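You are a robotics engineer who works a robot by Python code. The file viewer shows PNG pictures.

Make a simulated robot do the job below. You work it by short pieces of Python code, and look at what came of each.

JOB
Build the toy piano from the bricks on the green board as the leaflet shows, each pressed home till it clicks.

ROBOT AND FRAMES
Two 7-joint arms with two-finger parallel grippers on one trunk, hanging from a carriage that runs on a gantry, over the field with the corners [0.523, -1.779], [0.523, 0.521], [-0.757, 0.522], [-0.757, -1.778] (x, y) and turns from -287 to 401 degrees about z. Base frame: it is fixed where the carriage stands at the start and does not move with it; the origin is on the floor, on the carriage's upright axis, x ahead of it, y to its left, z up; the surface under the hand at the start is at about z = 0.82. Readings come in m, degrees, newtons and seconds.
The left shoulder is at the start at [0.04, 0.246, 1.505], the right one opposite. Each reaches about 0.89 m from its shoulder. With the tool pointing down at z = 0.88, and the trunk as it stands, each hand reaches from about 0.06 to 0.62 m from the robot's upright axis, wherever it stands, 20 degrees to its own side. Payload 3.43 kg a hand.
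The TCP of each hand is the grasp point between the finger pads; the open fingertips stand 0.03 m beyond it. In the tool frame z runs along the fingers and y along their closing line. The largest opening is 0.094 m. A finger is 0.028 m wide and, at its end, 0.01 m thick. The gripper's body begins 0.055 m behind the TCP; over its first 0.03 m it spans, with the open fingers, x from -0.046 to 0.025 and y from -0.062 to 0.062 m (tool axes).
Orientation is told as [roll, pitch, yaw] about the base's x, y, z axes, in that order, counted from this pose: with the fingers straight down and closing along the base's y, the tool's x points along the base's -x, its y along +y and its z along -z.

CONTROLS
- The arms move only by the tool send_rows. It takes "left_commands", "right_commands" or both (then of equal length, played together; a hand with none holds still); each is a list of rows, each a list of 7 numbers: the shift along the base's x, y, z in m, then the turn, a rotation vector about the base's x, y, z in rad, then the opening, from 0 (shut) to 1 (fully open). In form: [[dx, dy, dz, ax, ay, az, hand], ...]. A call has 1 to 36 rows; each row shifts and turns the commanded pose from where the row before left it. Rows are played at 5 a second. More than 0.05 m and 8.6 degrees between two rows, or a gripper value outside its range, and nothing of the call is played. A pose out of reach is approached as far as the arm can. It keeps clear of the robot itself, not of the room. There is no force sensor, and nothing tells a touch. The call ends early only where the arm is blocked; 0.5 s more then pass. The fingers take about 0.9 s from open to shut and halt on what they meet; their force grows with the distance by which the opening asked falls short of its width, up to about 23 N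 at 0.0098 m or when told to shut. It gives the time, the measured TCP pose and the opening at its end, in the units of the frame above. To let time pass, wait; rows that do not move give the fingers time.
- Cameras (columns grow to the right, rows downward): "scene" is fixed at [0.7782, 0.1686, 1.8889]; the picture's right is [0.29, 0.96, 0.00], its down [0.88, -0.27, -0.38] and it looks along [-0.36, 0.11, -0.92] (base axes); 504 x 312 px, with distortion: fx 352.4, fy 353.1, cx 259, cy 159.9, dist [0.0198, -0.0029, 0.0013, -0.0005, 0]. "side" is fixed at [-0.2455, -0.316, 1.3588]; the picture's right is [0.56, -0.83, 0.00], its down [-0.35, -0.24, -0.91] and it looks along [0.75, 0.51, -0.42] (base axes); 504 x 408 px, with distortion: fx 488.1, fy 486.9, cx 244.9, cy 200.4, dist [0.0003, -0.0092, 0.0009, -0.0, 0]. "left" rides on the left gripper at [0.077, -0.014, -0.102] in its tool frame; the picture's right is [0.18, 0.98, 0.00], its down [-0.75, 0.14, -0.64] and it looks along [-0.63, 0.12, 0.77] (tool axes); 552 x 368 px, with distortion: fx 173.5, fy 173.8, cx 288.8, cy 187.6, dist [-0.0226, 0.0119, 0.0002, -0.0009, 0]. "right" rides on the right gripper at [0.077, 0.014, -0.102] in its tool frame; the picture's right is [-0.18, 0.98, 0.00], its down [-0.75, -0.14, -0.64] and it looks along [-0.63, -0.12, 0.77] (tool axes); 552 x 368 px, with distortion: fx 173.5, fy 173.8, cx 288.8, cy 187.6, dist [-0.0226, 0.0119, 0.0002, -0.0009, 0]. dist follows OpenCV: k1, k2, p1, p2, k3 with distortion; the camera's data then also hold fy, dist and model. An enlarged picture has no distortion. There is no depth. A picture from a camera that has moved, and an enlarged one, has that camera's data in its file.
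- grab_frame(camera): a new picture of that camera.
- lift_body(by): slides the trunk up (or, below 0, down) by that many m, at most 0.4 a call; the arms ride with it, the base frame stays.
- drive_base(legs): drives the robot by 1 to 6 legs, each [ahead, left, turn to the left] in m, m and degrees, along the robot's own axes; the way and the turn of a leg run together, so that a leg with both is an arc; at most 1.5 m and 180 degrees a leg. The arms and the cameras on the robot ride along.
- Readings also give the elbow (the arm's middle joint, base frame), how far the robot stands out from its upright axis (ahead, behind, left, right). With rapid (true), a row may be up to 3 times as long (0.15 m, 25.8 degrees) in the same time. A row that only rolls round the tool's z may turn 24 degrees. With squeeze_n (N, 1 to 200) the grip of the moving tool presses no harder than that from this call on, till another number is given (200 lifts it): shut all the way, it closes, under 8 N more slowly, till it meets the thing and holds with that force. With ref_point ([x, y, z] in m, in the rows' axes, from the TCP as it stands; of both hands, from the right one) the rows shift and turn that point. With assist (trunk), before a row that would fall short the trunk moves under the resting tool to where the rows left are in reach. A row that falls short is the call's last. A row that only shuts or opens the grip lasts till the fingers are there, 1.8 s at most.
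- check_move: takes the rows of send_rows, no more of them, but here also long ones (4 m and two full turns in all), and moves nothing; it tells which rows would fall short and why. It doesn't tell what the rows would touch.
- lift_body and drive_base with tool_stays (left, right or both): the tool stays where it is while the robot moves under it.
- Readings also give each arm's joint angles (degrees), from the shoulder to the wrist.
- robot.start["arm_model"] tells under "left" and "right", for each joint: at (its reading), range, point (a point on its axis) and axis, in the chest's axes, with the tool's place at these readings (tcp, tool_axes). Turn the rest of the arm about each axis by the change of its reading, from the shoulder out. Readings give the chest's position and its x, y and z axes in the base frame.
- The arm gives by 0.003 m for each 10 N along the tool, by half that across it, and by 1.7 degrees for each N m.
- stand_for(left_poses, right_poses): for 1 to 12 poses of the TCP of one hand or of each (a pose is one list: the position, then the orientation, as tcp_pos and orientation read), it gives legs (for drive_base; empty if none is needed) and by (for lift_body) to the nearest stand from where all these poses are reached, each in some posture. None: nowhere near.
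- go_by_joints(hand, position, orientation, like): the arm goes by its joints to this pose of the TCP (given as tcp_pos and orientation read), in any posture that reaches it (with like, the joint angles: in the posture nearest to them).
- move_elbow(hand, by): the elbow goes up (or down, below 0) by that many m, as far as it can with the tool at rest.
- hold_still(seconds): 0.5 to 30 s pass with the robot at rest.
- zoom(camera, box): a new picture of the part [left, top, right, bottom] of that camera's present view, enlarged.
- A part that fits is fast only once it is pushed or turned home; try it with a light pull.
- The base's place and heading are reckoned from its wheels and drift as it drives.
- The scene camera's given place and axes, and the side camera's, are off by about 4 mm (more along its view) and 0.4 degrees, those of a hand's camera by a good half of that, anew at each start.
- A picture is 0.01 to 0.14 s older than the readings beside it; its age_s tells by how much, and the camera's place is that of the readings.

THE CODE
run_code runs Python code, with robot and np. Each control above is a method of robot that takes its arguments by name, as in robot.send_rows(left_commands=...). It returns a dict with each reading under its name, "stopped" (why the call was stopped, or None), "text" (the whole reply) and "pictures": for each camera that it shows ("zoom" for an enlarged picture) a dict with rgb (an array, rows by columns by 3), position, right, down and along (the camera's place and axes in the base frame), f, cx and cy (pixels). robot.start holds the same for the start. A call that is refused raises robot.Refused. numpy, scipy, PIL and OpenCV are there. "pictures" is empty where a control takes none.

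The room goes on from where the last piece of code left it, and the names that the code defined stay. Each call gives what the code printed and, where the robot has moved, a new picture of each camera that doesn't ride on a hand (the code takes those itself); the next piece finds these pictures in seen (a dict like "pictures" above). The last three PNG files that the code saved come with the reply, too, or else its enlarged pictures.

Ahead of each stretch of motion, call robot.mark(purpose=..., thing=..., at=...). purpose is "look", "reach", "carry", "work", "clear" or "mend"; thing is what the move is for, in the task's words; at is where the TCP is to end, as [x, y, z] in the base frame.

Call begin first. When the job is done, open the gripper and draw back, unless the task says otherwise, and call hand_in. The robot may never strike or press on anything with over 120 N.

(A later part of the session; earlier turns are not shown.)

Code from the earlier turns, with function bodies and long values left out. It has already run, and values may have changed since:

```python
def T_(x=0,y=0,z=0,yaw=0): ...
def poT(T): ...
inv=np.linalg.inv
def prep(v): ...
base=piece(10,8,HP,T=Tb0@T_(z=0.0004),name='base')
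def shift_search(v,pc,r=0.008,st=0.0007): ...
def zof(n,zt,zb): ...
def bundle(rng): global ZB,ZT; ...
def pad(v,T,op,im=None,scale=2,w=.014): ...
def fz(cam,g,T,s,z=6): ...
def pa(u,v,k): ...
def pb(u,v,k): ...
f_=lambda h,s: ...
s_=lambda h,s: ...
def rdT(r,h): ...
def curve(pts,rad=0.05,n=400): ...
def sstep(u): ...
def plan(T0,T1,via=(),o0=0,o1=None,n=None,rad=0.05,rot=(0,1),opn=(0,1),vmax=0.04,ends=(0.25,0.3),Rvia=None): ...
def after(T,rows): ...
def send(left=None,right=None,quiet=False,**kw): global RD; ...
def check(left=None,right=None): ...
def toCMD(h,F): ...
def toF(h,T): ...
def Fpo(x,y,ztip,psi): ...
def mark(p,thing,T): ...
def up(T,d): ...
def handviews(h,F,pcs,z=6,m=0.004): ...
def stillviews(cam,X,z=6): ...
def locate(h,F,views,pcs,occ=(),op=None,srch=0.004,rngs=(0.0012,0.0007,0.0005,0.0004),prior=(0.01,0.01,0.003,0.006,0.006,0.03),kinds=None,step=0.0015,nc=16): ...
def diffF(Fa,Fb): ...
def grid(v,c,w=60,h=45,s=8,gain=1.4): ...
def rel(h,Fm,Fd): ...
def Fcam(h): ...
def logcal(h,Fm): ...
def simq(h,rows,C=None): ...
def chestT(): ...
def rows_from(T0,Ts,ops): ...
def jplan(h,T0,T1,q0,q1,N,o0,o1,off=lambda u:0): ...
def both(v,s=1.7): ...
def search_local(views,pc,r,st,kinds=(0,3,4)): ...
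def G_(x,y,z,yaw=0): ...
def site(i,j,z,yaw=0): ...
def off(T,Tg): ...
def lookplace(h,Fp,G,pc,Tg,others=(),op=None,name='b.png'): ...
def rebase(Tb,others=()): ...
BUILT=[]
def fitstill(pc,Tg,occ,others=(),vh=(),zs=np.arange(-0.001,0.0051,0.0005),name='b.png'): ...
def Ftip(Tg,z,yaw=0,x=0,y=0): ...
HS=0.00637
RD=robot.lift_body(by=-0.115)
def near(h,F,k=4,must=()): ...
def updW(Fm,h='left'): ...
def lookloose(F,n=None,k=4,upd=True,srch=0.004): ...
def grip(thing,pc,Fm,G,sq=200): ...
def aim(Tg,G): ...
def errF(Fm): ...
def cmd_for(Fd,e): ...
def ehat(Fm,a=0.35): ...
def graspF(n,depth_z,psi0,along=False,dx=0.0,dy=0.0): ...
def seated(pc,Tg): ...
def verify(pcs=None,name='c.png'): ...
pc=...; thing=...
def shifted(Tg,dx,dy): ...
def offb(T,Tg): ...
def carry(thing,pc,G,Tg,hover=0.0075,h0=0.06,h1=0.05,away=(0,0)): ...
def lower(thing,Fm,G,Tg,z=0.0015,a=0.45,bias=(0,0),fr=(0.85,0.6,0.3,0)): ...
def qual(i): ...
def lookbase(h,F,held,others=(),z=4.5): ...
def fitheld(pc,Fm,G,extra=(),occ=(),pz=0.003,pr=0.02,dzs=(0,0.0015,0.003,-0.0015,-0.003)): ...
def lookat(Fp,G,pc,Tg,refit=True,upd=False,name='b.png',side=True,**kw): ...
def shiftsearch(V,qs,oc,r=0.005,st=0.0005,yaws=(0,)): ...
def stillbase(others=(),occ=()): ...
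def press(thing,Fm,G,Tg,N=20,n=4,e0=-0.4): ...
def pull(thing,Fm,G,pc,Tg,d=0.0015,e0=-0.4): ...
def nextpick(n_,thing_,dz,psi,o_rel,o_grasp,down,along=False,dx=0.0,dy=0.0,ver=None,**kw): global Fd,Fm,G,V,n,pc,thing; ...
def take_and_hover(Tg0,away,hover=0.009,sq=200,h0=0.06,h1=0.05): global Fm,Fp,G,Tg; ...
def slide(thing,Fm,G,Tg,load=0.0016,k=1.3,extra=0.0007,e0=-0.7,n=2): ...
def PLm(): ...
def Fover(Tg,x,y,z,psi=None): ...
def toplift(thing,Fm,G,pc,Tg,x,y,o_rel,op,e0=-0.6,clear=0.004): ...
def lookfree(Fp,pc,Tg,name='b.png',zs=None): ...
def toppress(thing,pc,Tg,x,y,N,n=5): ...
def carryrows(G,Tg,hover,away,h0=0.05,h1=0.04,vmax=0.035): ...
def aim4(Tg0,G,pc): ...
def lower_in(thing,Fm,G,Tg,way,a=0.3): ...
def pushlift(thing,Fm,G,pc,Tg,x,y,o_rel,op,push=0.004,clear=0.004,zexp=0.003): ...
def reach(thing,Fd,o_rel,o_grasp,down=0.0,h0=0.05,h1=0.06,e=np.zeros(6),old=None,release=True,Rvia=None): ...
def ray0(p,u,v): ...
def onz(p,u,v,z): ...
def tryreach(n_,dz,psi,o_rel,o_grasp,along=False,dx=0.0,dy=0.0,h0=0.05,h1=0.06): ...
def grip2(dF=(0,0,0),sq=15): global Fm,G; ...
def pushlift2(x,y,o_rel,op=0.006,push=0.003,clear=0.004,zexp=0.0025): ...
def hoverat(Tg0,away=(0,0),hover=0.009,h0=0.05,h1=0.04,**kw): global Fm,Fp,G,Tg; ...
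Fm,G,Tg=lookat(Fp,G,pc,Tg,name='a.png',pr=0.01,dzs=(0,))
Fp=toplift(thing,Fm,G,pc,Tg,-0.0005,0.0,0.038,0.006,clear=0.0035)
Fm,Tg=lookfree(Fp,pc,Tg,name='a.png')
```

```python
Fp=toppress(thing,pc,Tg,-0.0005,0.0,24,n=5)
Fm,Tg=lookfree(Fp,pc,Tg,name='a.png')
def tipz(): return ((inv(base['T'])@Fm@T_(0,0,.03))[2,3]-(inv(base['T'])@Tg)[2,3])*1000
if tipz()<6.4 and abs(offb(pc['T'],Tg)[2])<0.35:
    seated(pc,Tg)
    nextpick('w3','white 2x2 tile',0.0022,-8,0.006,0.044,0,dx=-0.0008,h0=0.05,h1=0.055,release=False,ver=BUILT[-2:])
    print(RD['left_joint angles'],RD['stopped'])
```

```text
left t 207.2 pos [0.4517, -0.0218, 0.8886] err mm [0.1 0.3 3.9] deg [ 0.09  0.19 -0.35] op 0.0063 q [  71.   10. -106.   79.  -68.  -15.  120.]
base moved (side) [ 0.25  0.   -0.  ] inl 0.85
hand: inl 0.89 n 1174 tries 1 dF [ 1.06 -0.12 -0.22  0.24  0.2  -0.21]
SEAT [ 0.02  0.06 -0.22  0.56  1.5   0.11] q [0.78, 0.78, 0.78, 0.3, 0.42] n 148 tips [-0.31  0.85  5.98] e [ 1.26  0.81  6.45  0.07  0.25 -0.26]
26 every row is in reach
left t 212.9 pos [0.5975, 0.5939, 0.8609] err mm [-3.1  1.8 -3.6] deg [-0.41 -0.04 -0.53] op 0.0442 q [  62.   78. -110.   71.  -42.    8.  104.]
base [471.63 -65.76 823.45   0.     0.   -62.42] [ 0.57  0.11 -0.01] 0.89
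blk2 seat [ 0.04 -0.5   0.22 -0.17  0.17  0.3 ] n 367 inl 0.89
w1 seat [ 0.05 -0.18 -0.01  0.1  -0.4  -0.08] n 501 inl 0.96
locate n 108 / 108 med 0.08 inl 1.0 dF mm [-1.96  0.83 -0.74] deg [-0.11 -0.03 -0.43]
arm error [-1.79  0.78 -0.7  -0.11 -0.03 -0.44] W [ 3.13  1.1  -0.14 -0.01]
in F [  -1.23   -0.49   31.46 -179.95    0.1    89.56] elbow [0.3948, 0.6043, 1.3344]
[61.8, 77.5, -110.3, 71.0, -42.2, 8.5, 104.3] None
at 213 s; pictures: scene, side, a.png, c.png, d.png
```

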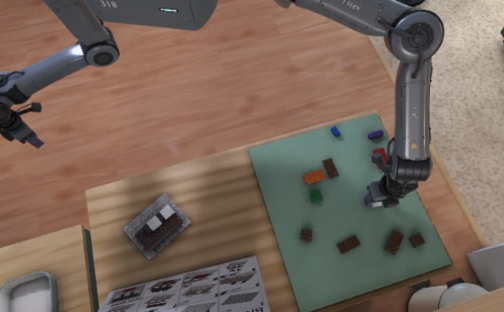

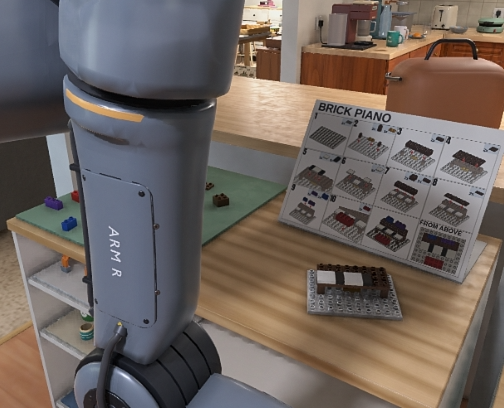

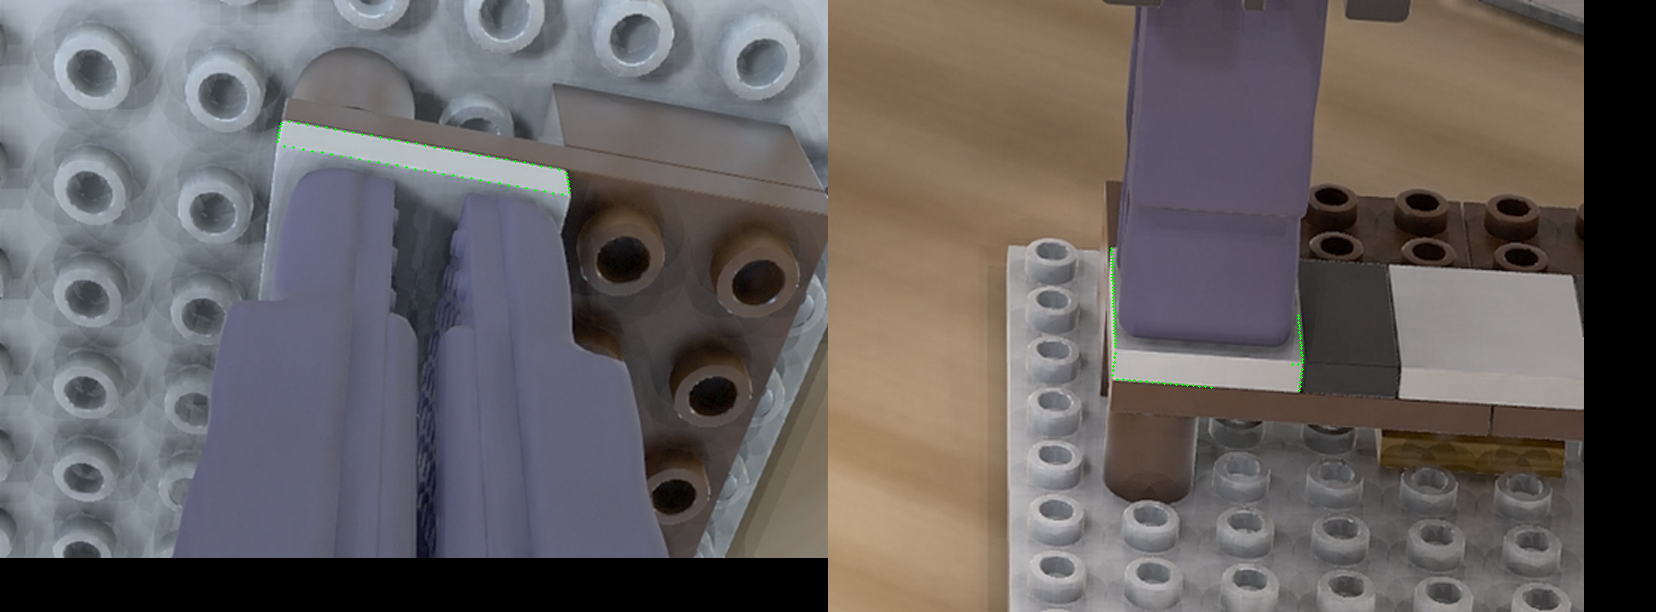

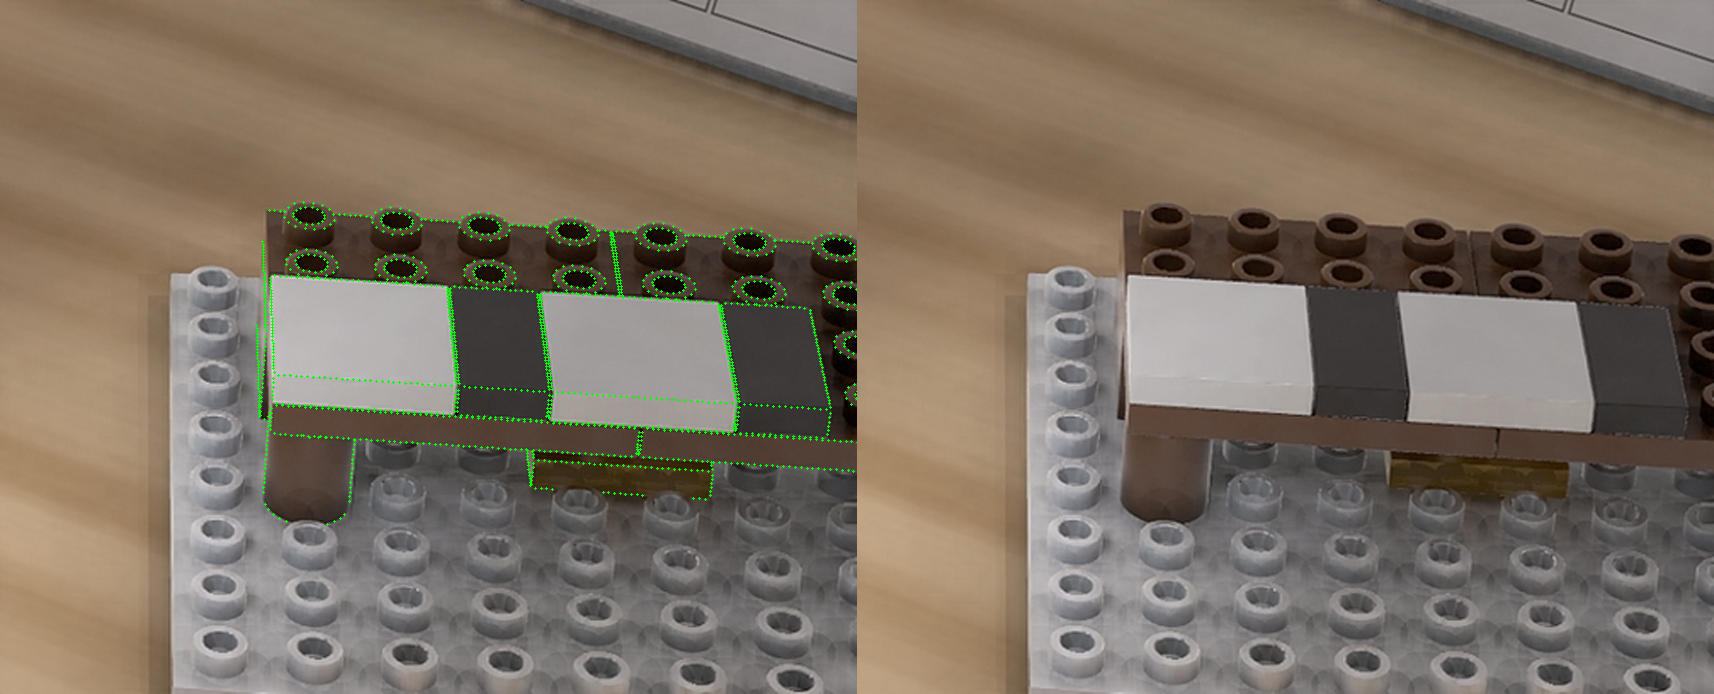

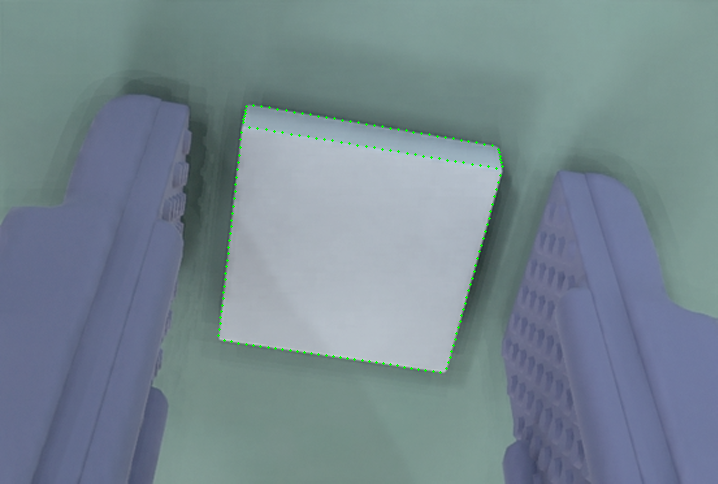

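```python
grip2((-0.001,0,0),15)
G0=G.copy()
if 0.029<RD['left_opening']<0.033 and 0.0306<G[2,3]<0.0334:
    o=hoverat(site(7.5,3.5,5*HS),away=(0.002,0),hover=0.0098,pr=0.006,dzs=(0,))
```

```text
left t 214.9 pos [0.5991, 0.5924, 0.8608] err mm [-2.5  0.4 -3.7] deg [-0.41 -0.04 -0.43] op 0.0313 q [  62.   77. -110.   71.  -42.    9.  104.]
held [ -0.35  -0.09  31.65 179.92   0.13  89.89] n 148 inl 0.98 q [0.81, 0.81, 0.8] sd [0.04 0.09 0.15 0.16 0.23 0.12]
opening 0.0313 width 0.0317
31 every row is in reach
left t 221.3 pos [0.4964, -0.1117, 0.8926] err mm [-1.2 -2.2 -4.5] deg [ 0.17  0.08 -0.02] op 0.0312 q [  72.   -8. -107.   47.  -68.   -4.  108.]
base moved (side) [ 0.04  0.04 -0.02] inl 0.83
hand: inl 0.79 n 2791 tries 4 dF [-0.34  0.99 -1.    0.16 -0.01  0.13]
held [ -0.24  -0.06  31.58 179.78   0.17  89.84] n 231 inl 0.77 q [0.61] sd [0.04 0.05 0.09 0.15 0.24 0.13]
OFF (base axes) [0.74 0.2  8.88 0.11 0.   0.19] e [-0.11  1.89 -1.5  -0.02  0.04  0.06]
arm error [-0.1   1.81 -1.43 -0.02  0.04  0.06] W [ 3.13  1.02 -0.07 -0.01]
at 221 s; pictures: scene, side, d.png, a.png
```

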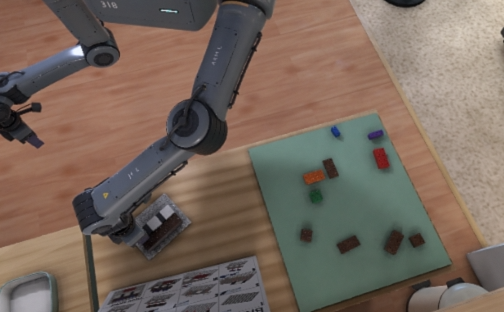

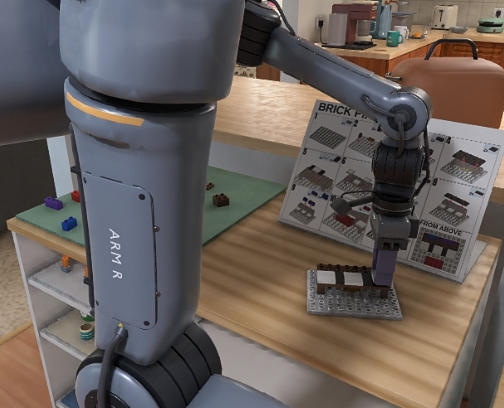

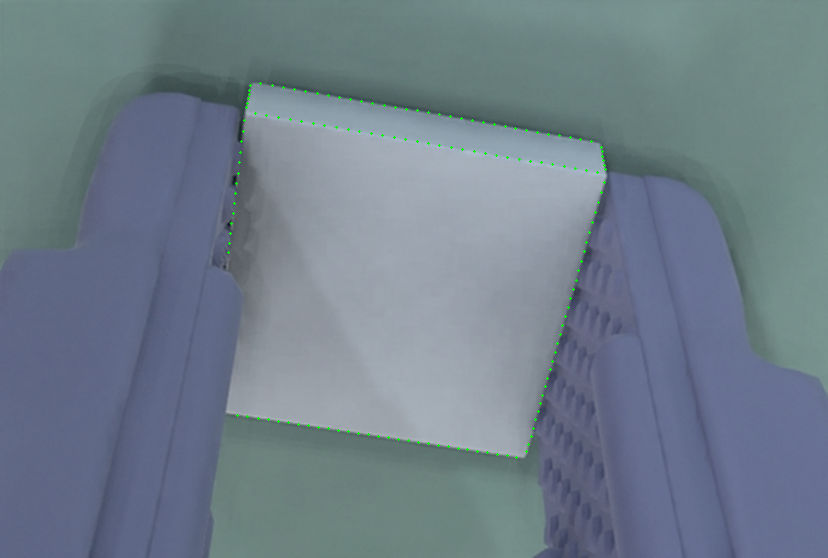

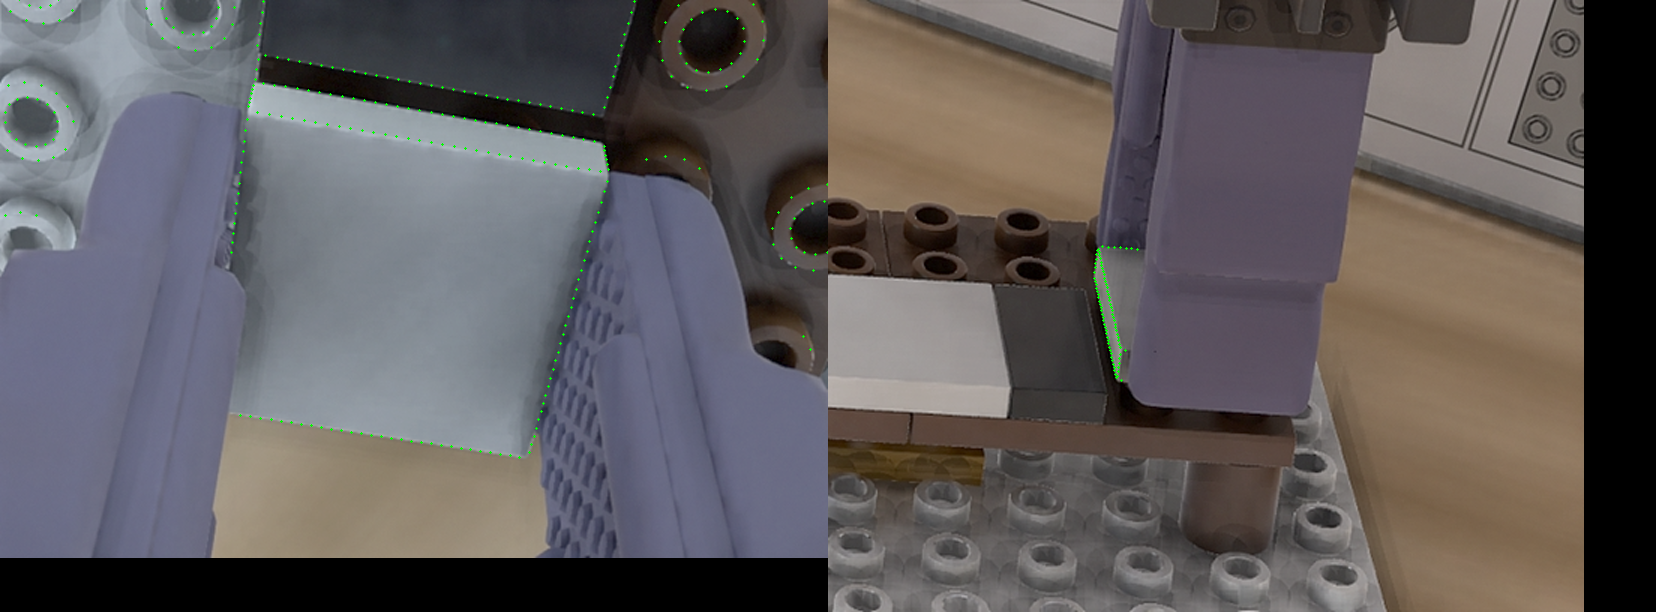

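```python
Fp=lower_in(thing,Fm,G,Tg,[(1.3,0,7.2),(1.2,0,5.3),(0.3,0,4.6),(-0.2,0,3.9),(-0.2,0,2.3)],a=0.35)
Fm,G,Tg=lookat(Fp,G,pc,Tg,name='a.png',pr=0.01,dzs=(0,))
```

```text
ehat [-0.03  1.3  -0.92 -0.07  0.04  0.03]
left t 222.5 pos [0.4965, -0.1075, 0.8879] err mm [-0.5  0.7 -2.1] deg [-0.01 -0.12 -0.47] op 0.0312 q [  71.   -8. -107.   47.  -67.   -4.  108.]
base moved (side) [-0.15  0.01 -0.02] inl 0.83
hand: inl 0.78 n 2501 tries 4 dF [ 0.8   0.53  2.22  0.02 -0.12 -0.35]
held [ -0.19  -0.05  31.5  179.79   0.32  89.71] n 183 inl 0.82 q [0.56] sd [0.04 0.06 0.09 0.15 0.27 0.13]
OFF (base axes) [-0.17  1.04  4.6   0.27 -0.03 -0.19] e [ 0.78  1.83  1.29 -0.05 -0.08 -0.32]
at 223 s; pictures: scene, side, a.png
```

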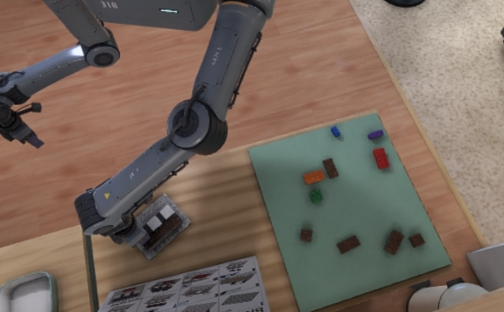

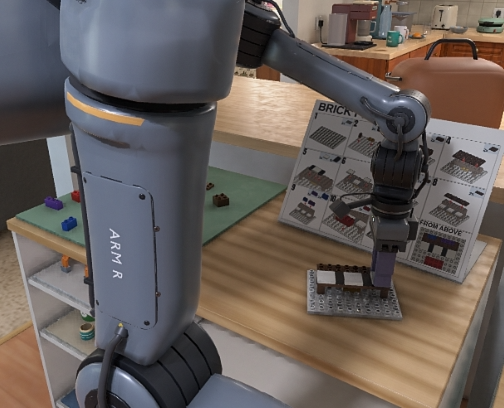

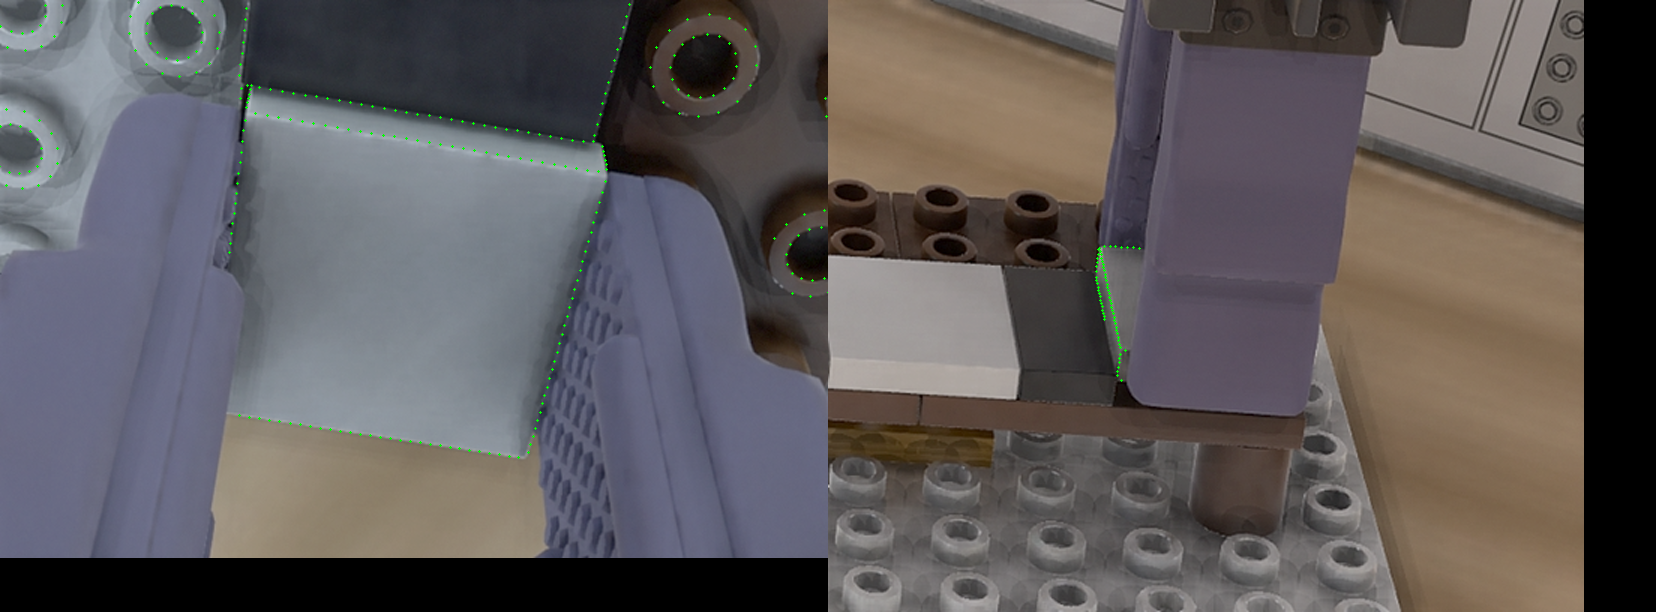

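```python
Fp=slide(thing,Fm,G,Tg,load=0.002,k=1.1,extra=0.0003)
Fm,G,Tg=lookat(Fp,G,pc,Tg,name='a.png',pr=0.01,dzs=(0,))
```

```text
left t 223.1 pos [0.4941, -0.1089, 0.8877] err mm [-1.7  0.2 -2.3] deg [ 0.03 -0.21 -0.47] op 0.0312 q [  71.   -8. -107.   46.  -67.   -4.  108.]
base moved (side) [ 0.08 -0.72 -0.2 ] inl 0.82
hand: inl 0.79 n 2544 tries 4 dF [-0.69 -0.25 -0.1   0.02 -0.07  0.03]
held [ -0.27  -0.01  31.61 179.77   0.32  89.79] n 168 inl 0.89 q [0.69] sd [0.04 0.05 0.09 0.13 0.27 0.13]
OFF (base axes) [-0.08  0.12  3.39  0.34 -0.06 -0.04] e [ 0.32  1.76  0.21 -0.03 -0.15 -0.3 ]
at 223 s; pictures: scene, side, a.png
```

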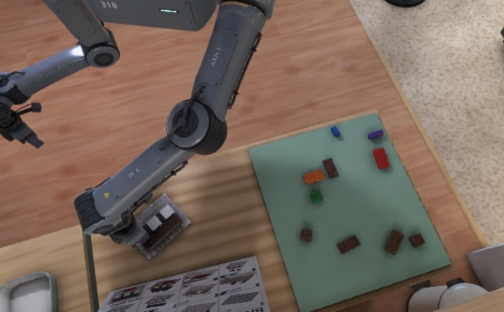

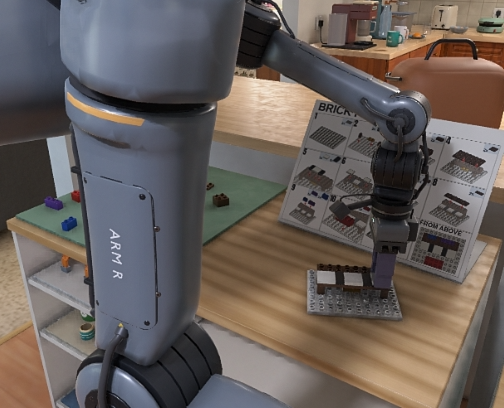

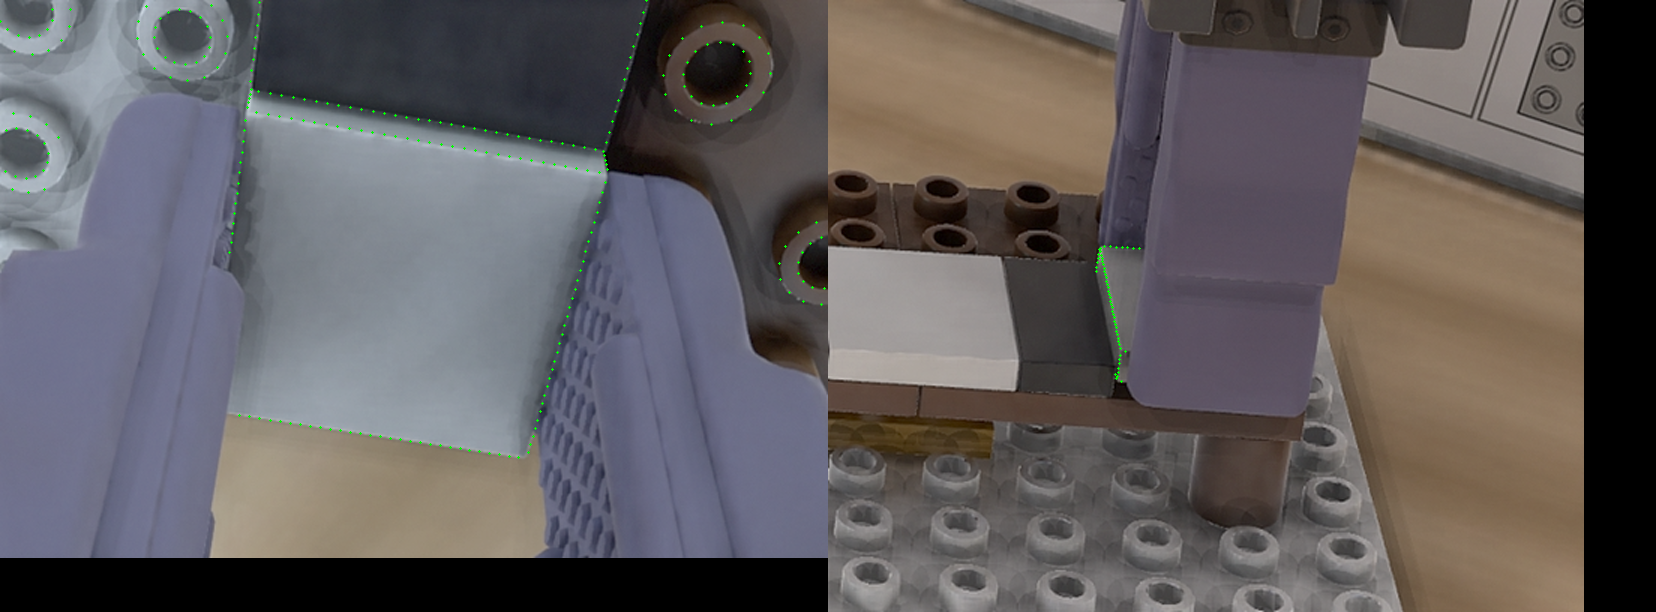

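```python
Fp=toplift(thing,Fm,G,pc,Tg,0.0005,0.0,0.038,0.006,clear=0.0035)
Fm,Tg=lookfree(Fp,pc,Tg,name='a.png')
o=offb(pc['T'],Tg)
if np.abs(o[:2]).max()<0.5 and o[2]<3.8:
    Fp=toppress(thing,pc,Tg,0.0005,0.0,24,n=5)
    Fm,Tg=lookfree(Fp,pc,Tg,name='b.png'); print(tipz())
```

```text
left t 225.1 pos [0.495, -0.1084, 0.8939] err mm [-1.4  0.7 -4.9] deg [-0.06 -0.   -0.48] op 0.0067 q [  72.   -7. -108.   48.  -67.   -3.  109.]
base moved (side) [-0.15 -0.2  -0.04] inl 0.84
hand: inl 0.81 n 3052 tries 1 dF [ 0.09  1.33 -0.48  0.09  0.03 -0.23]
SEAT [-0.08  0.03  3.26  0.64  1.66  0.09] q [0.61, 0.57, 0.35, 0.6, 0.48] n 164 tips [-0.53  0.93 12.41] e [ 0.1   2.36 -1.13 -0.1   0.07 -0.29]
left t 226.3 pos [0.4941, -0.1094, 0.8883] err mm [-2.  -0.3  3.4] deg [ 0.25  0.04 -0.35] op 0.0067 q [  72.   -8. -109.   46.  -66.   -2.  108.]
base moved (side) [ 0.66 -0.04 -0.03] inl 0.83
hand: inl 0.8 n 2711 tries 1 dF [ 0.7   0.62 -0.04  0.25  0.13 -0.21]
SEAT [-0.01  0.18 -0.03  0.55  0.44  0.12] q [0.91, 0.91, 0.9, 0.22, 0.25] n 120 tips [-0.54  0.97  6.16] e [ 0.71  1.65  6.51  0.06  0.17 -0.26]
6.16194781138503
at 226 s; pictures: scene, side, a.png, b.png
```

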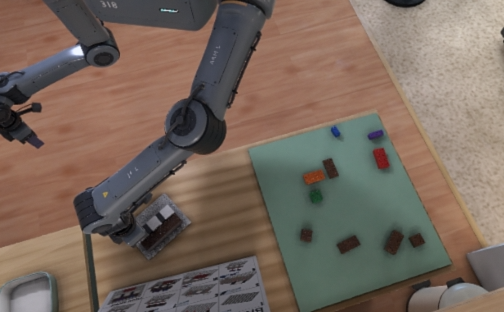

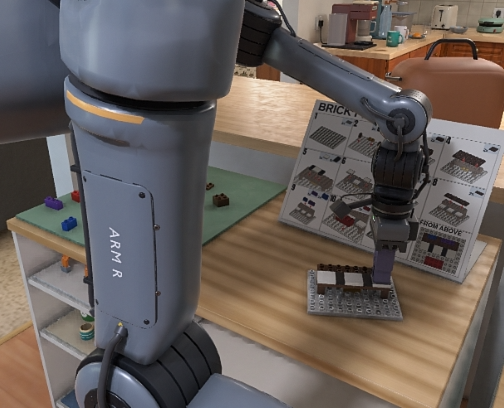

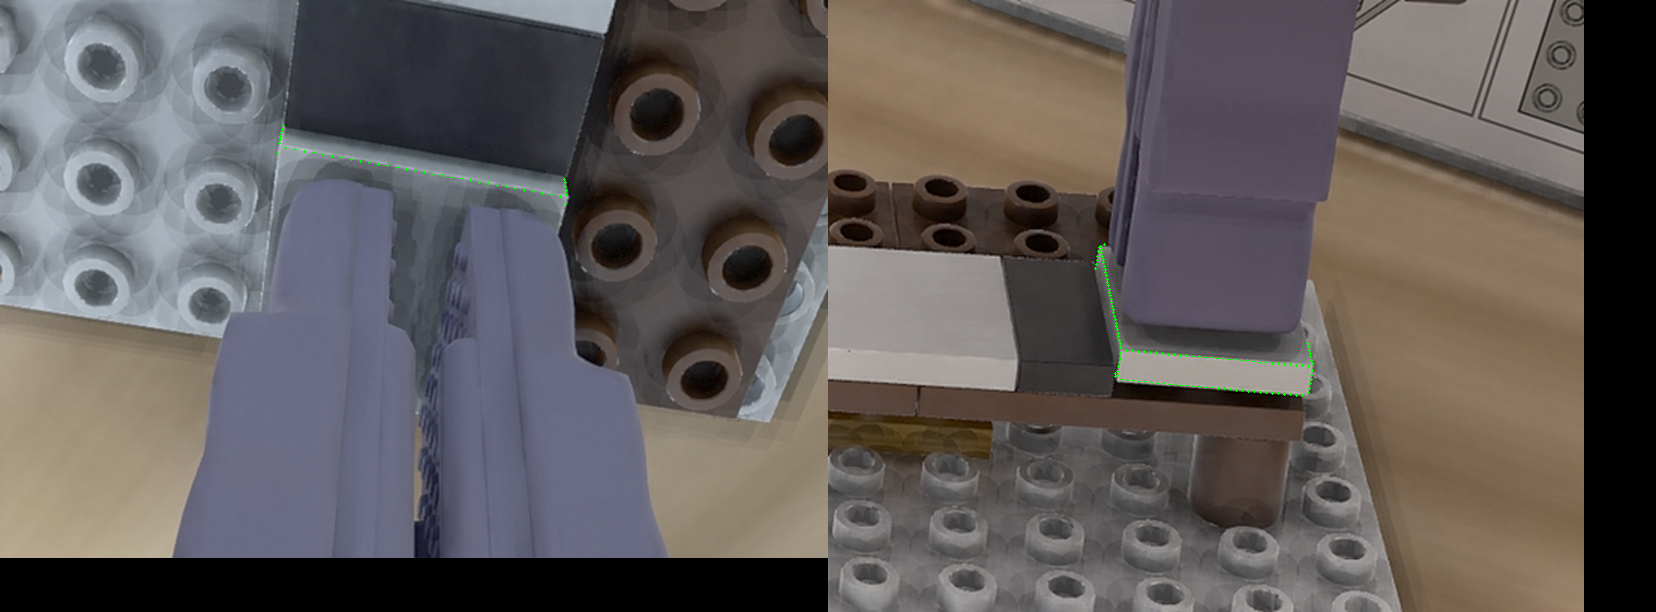

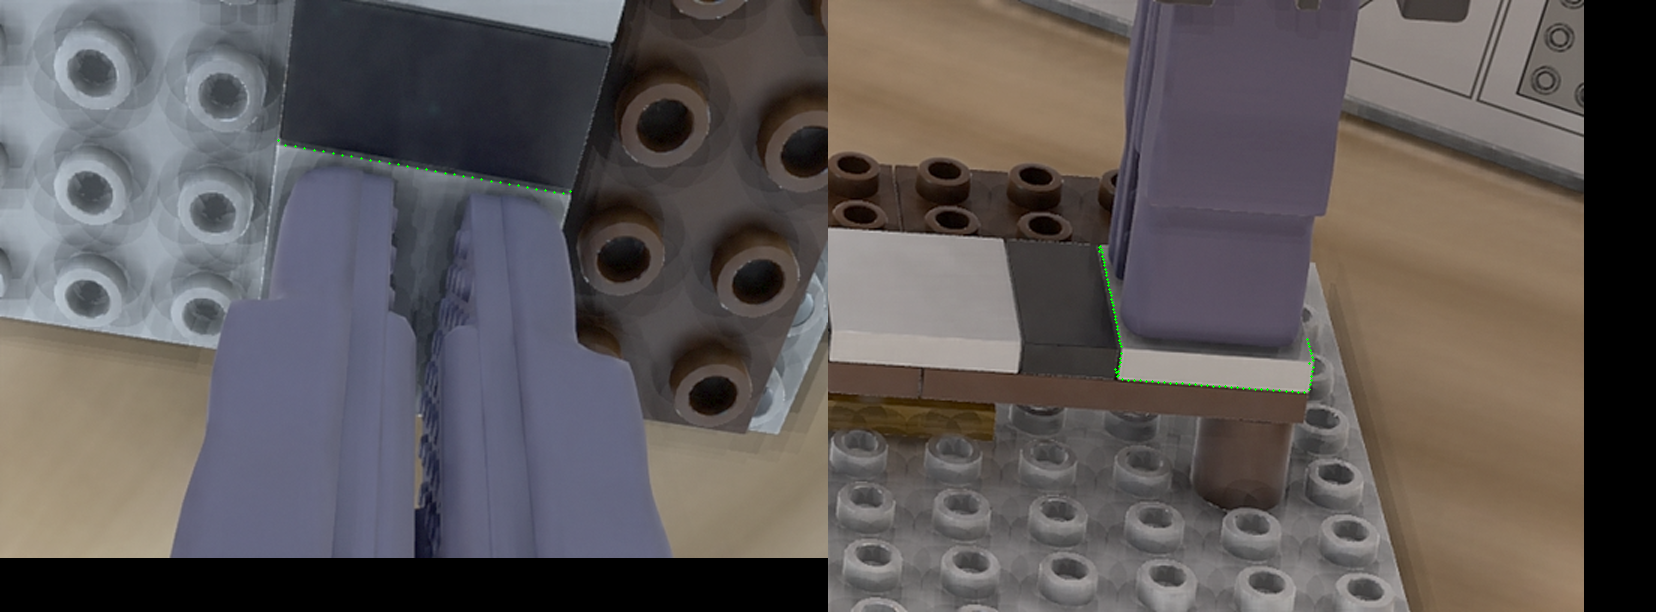

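```python
seated(pc,Tg)
def pose(F):
    p,o=poT(toCMD('left',F)); return [*map(float,p),*map(float,o)]
gs={'b22a':graspF('b22a',0.009,-29),'b24c':graspF('b24c',0.009,-49),'b22b':graspF('b22b',0.009,5),'b22b_':graspF('b22b',0.009,-85),'p24a':graspF('p24a',0,-81),'p24b':graspF('p24b',0,1),'blue':graspF('blue',0.008,10),'pur':graspF('pur',0.008,-87),'red':graspF('red',0.008,-7)}
pl=[Fover(site(7.5,1.5,5*HS),0,0,0.009),Fover(site(1.5,1.5,5*HS),0,0,0.009),Fover(site(6,1,9*HS),0,0,0.05),Fover(site(4.5,6.5,HS),0,0,0.008)]
for k,F in gs.items():
    r=robot.stand_for(left_poses=[pose(F),pose(up(F,0.06))]); print(k,r['text'][:200])
r=robot.stand_for(left_poses=[pose(gs['b22b']),pose(up(gs['b22b'],0.07)),pose(gs['b24c']),pose(gs['blue']),pose(gs['pur']),pose(gs['red'])]+[pose(F) for F in pl]); print(r['text'])
print(RD['stands out'],RD['trunk travel left (down, up)'],RD['robot x, y, heading'],RD['chest position'])
for k in ['b22a','b24c','b22b']:
    tryreach(k,0.009,{'b22a':-29,'b24c':-49,'b22b':5}[k],0.006,0.044,h0=0.05,h1=0.055)
```

```text
b22a legs: []
by: 0.0
b24c legs: [[0.075, 0.075, 0.0]]
by: -0.1
b22b legs: [[0.075, 0.075, 0.0]]
by: -0.2
b22b_ legs: [[0.075, 0.075, 0.0]]
by: -0.2
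p24a legs: []
by: -0.2
p24b legs: []
by: 0.0
blue legs: []
by: 0.0
pur legs: []
by: 0.0
red legs: []
by: 0.0
legs: [[0.15, 0.075, 0.0]]
by: -0.1
[0.571, 0.094, 0.311, 0.553] [-0.62, 0.161] [0.0459, 0.132, -24.6] [0.0444, 0.1325, 1.3872]
b22a -29 20 every row is in reach
b24c -49 29 every row is in reach
b22b 5 32 left hand would fall short: row 28, 29, 31 (row 28: joint 3, 4 at its end (1 is at the shoulder); short by 0.016 m and 0.0 degrees; the last pose is in reach with the trunk moved by -0.05 m; with assist the robot looks for a place from which the rows are in reach)
at 226 s; pictures: scene, side
```

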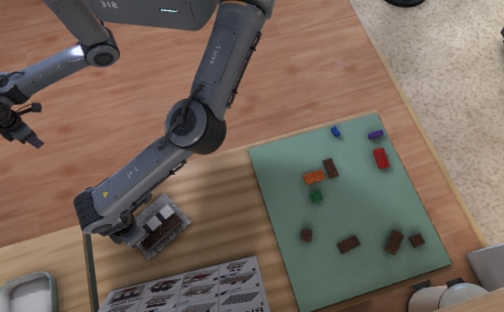

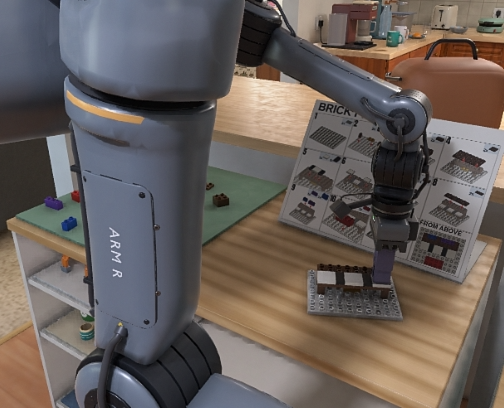

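```python
nextpick('b22a','brown 2x2 brick',0.0095,-29,0.006,0.044,0,h0=0.05,h1=0.055,release=False,ver=BUILT[-5:])
print(RD['left_joint angles'],RD['stopped'])
```

```text
20 every row is in reach
left t 230.6 pos [0.6365, 0.3526, 0.8676] err mm [-0.9  0.8 -4.3] deg [-0.09  0.05 -0.51] op 0.0445 q [  69.   58. -106.   79.  -54.   -5.  106.]
base [471.03 -66.66 823.45   0.     0.   -62.72] [ 0.04 -0.04  0.  ] 0.88
blk1 seat [-0.59  0.36  1.13  0.49  0.56  0.18] n 402 inl 0.7
w2 seat [ 0.04 -0.11  0.   -0.07 -0.38  0.08] n 584 inl 0.95
blk2 seat [ 0.08 -0.48  0.2  -0.12  0.16  0.35] n 388 inl 0.85
w1 seat [ 0.06 -0.17 -0.01  0.07 -0.4  -0.15] n 463 inl 0.97
w3 seat [ 0.05 -0.07  0.06  0.26 -0.24  0.  ] n 607 inl 0.97
locate n 670 / 673 med 0.3 inl 0.84 dF mm [-0.36  0.54 -0.71] deg [-0.18  0.12 -0.45]
arm error [-0.35  0.52 -0.68 -0.18  0.12 -0.45] W [ 3.16  0.97 -0.04 -0.01]
in F [ -0.59  -0.14  38.79 179.98   0.22  89.55] elbow [0.4695, 0.509, 1.3009]
[68.6, 57.8, -105.8, 78.6, -54.5, -4.6, 106.4] None
at 231 s; pictures: scene, side, c.png, d.png
```

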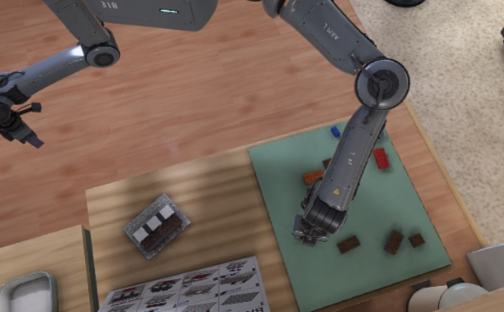

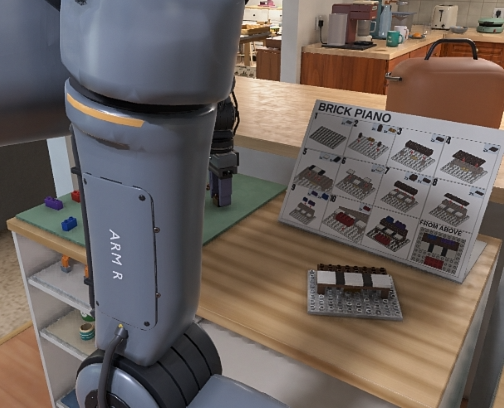

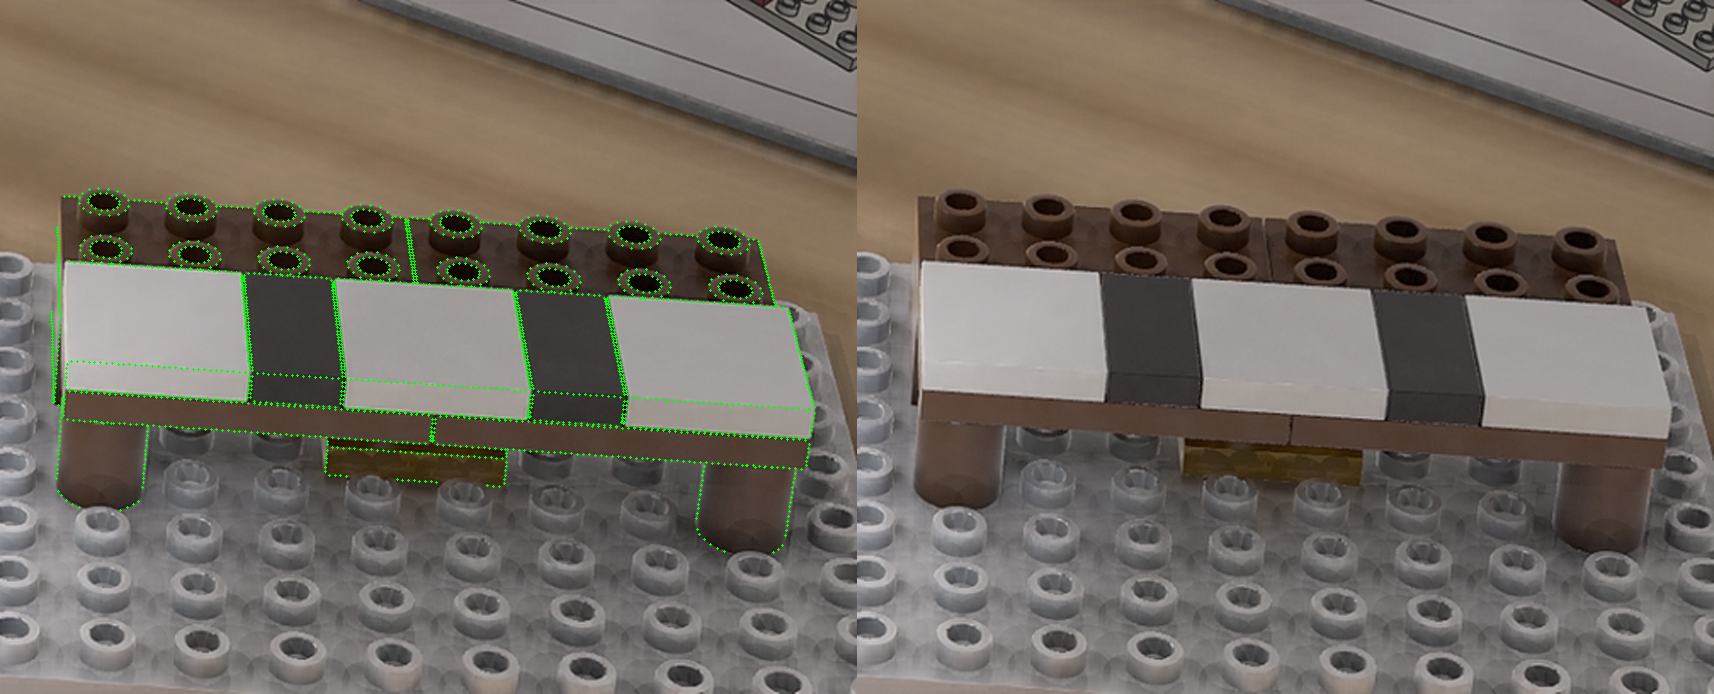

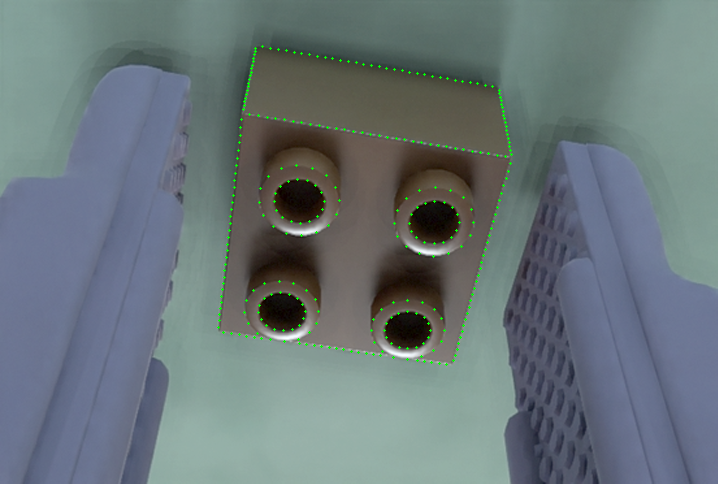

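```python
grip2((0,0,0),15)
G0=G.copy()
if 0.029<RD['left_opening']<0.033 and 0.0375<G[2,3]<0.041:
    o=hoverat(site(7.5,1.5,5*HS),away=(0,0.002),hover=0.0098,pr=0.006,dzs=(0,))
```

```text
left t 231.9 pos [0.6364, 0.3521, 0.8675] err mm [-1.   0.3 -4.4] deg [-0.22  0.01 -0.01] op 0.031 q [  68.   58. -106.   79.  -54.   -5.  107.]
held [  -0.6     0.08   39.06 -179.44    0.38   89.65] n 636 inl 0.66 q [0.45] sd [0.05 0.06 0.08 0.08 0.12 0.07]
opening 0.031 width 0.0317
21 every row is in reach
left t 236.4 pos [0.523, -0.0921, 0.9011] err mm [-3.   0.7 -3.6] deg [-0.02  0.04 -0.37] op 0.0309 q [  73.   -4. -107.   49.  -67.   -3.  105.]
base moved (side) [ 0.03  0.06 -0.  ] inl 0.82
hand: inl 0.83 n 2868 tries 1 dF [-0.45  1.08 -0.33 -0.07  0.02 -0.21]
held [  -0.63    0.14   40.3  -178.97    0.4    88.73] n 448 inl 0.49 q [0.16] sd [0.05 0.07 0.09 0.17 0.16 0.14]
OFF (base axes) [-1.13  2.06  8.22 -0.04  0.43  0.71] e [-0.41  2.09 -0.96 -0.26  0.06 -0.26]
arm error [-0.37  2.   -0.92 -0.26  0.06 -0.25] W [ 3.19  0.84 -0.   -0.  ]
at 236 s; pictures: scene, side, d.png, a.png
```

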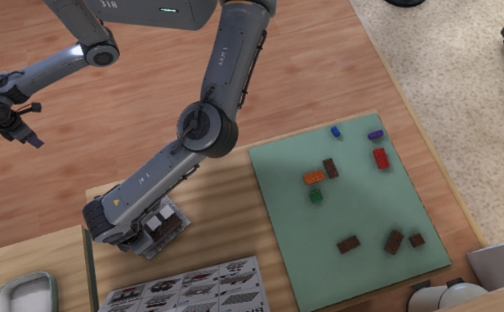

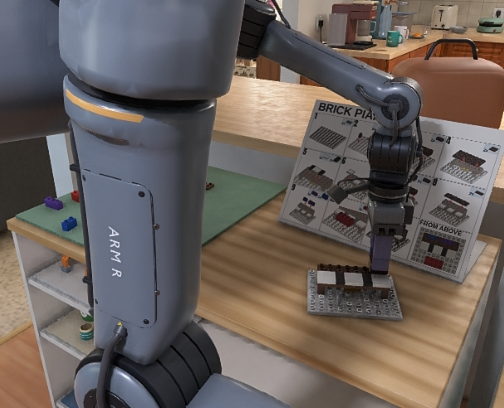

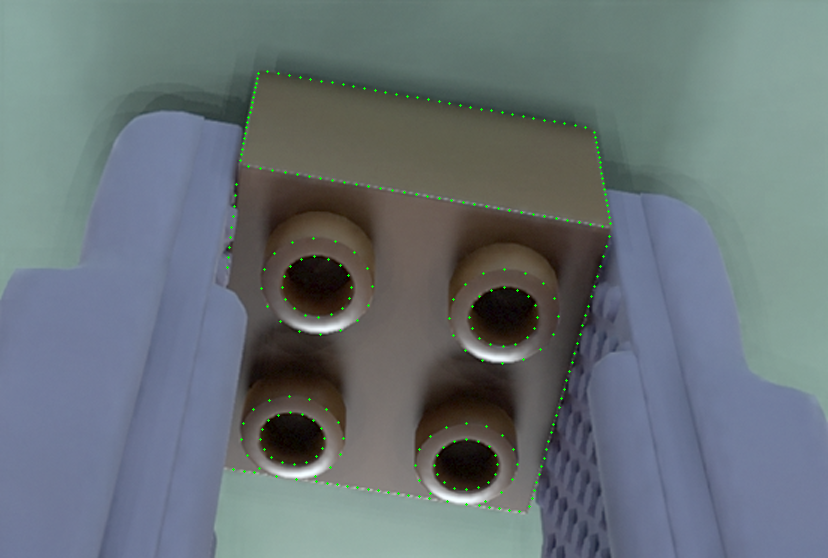

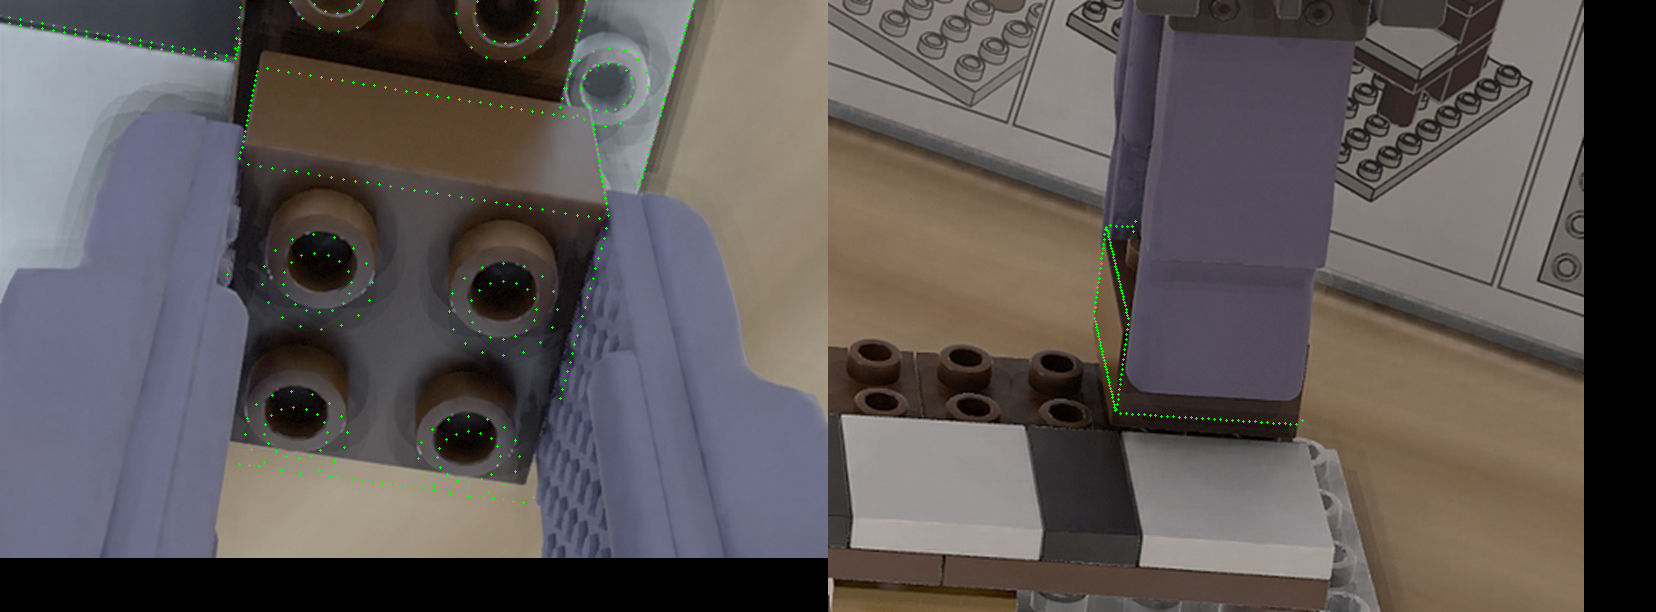

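```python
G=G0.copy()
Fm,G,Tg=lookat(Fm,G,pc,Tg,name='a.png',pr=0.02,dzs=(0.002,0.003,0.004,0.005))
```

```text
base moved (side) [ 0. -0. -0.] inl 0.83
hand: inl 0.82 n 2903 tries 1 dF [-0.01 -0.01  0.01  0.01 -0.   -0.  ]
held [  -0.35   -0.21   43.05 -179.05   -0.25   90.01] n 755 inl 0.8 q [0.61, 0.61, 0.61, 0.61] sd [0.04 0.03 0.04 0.07 0.11 0.07]
OFF (base axes) [-1.38  1.69  5.48 -0.67  0.35 -0.57] e [-0.38  1.99 -0.91 -0.25  0.05 -0.25]
at 236 s; pictures: a.png
```

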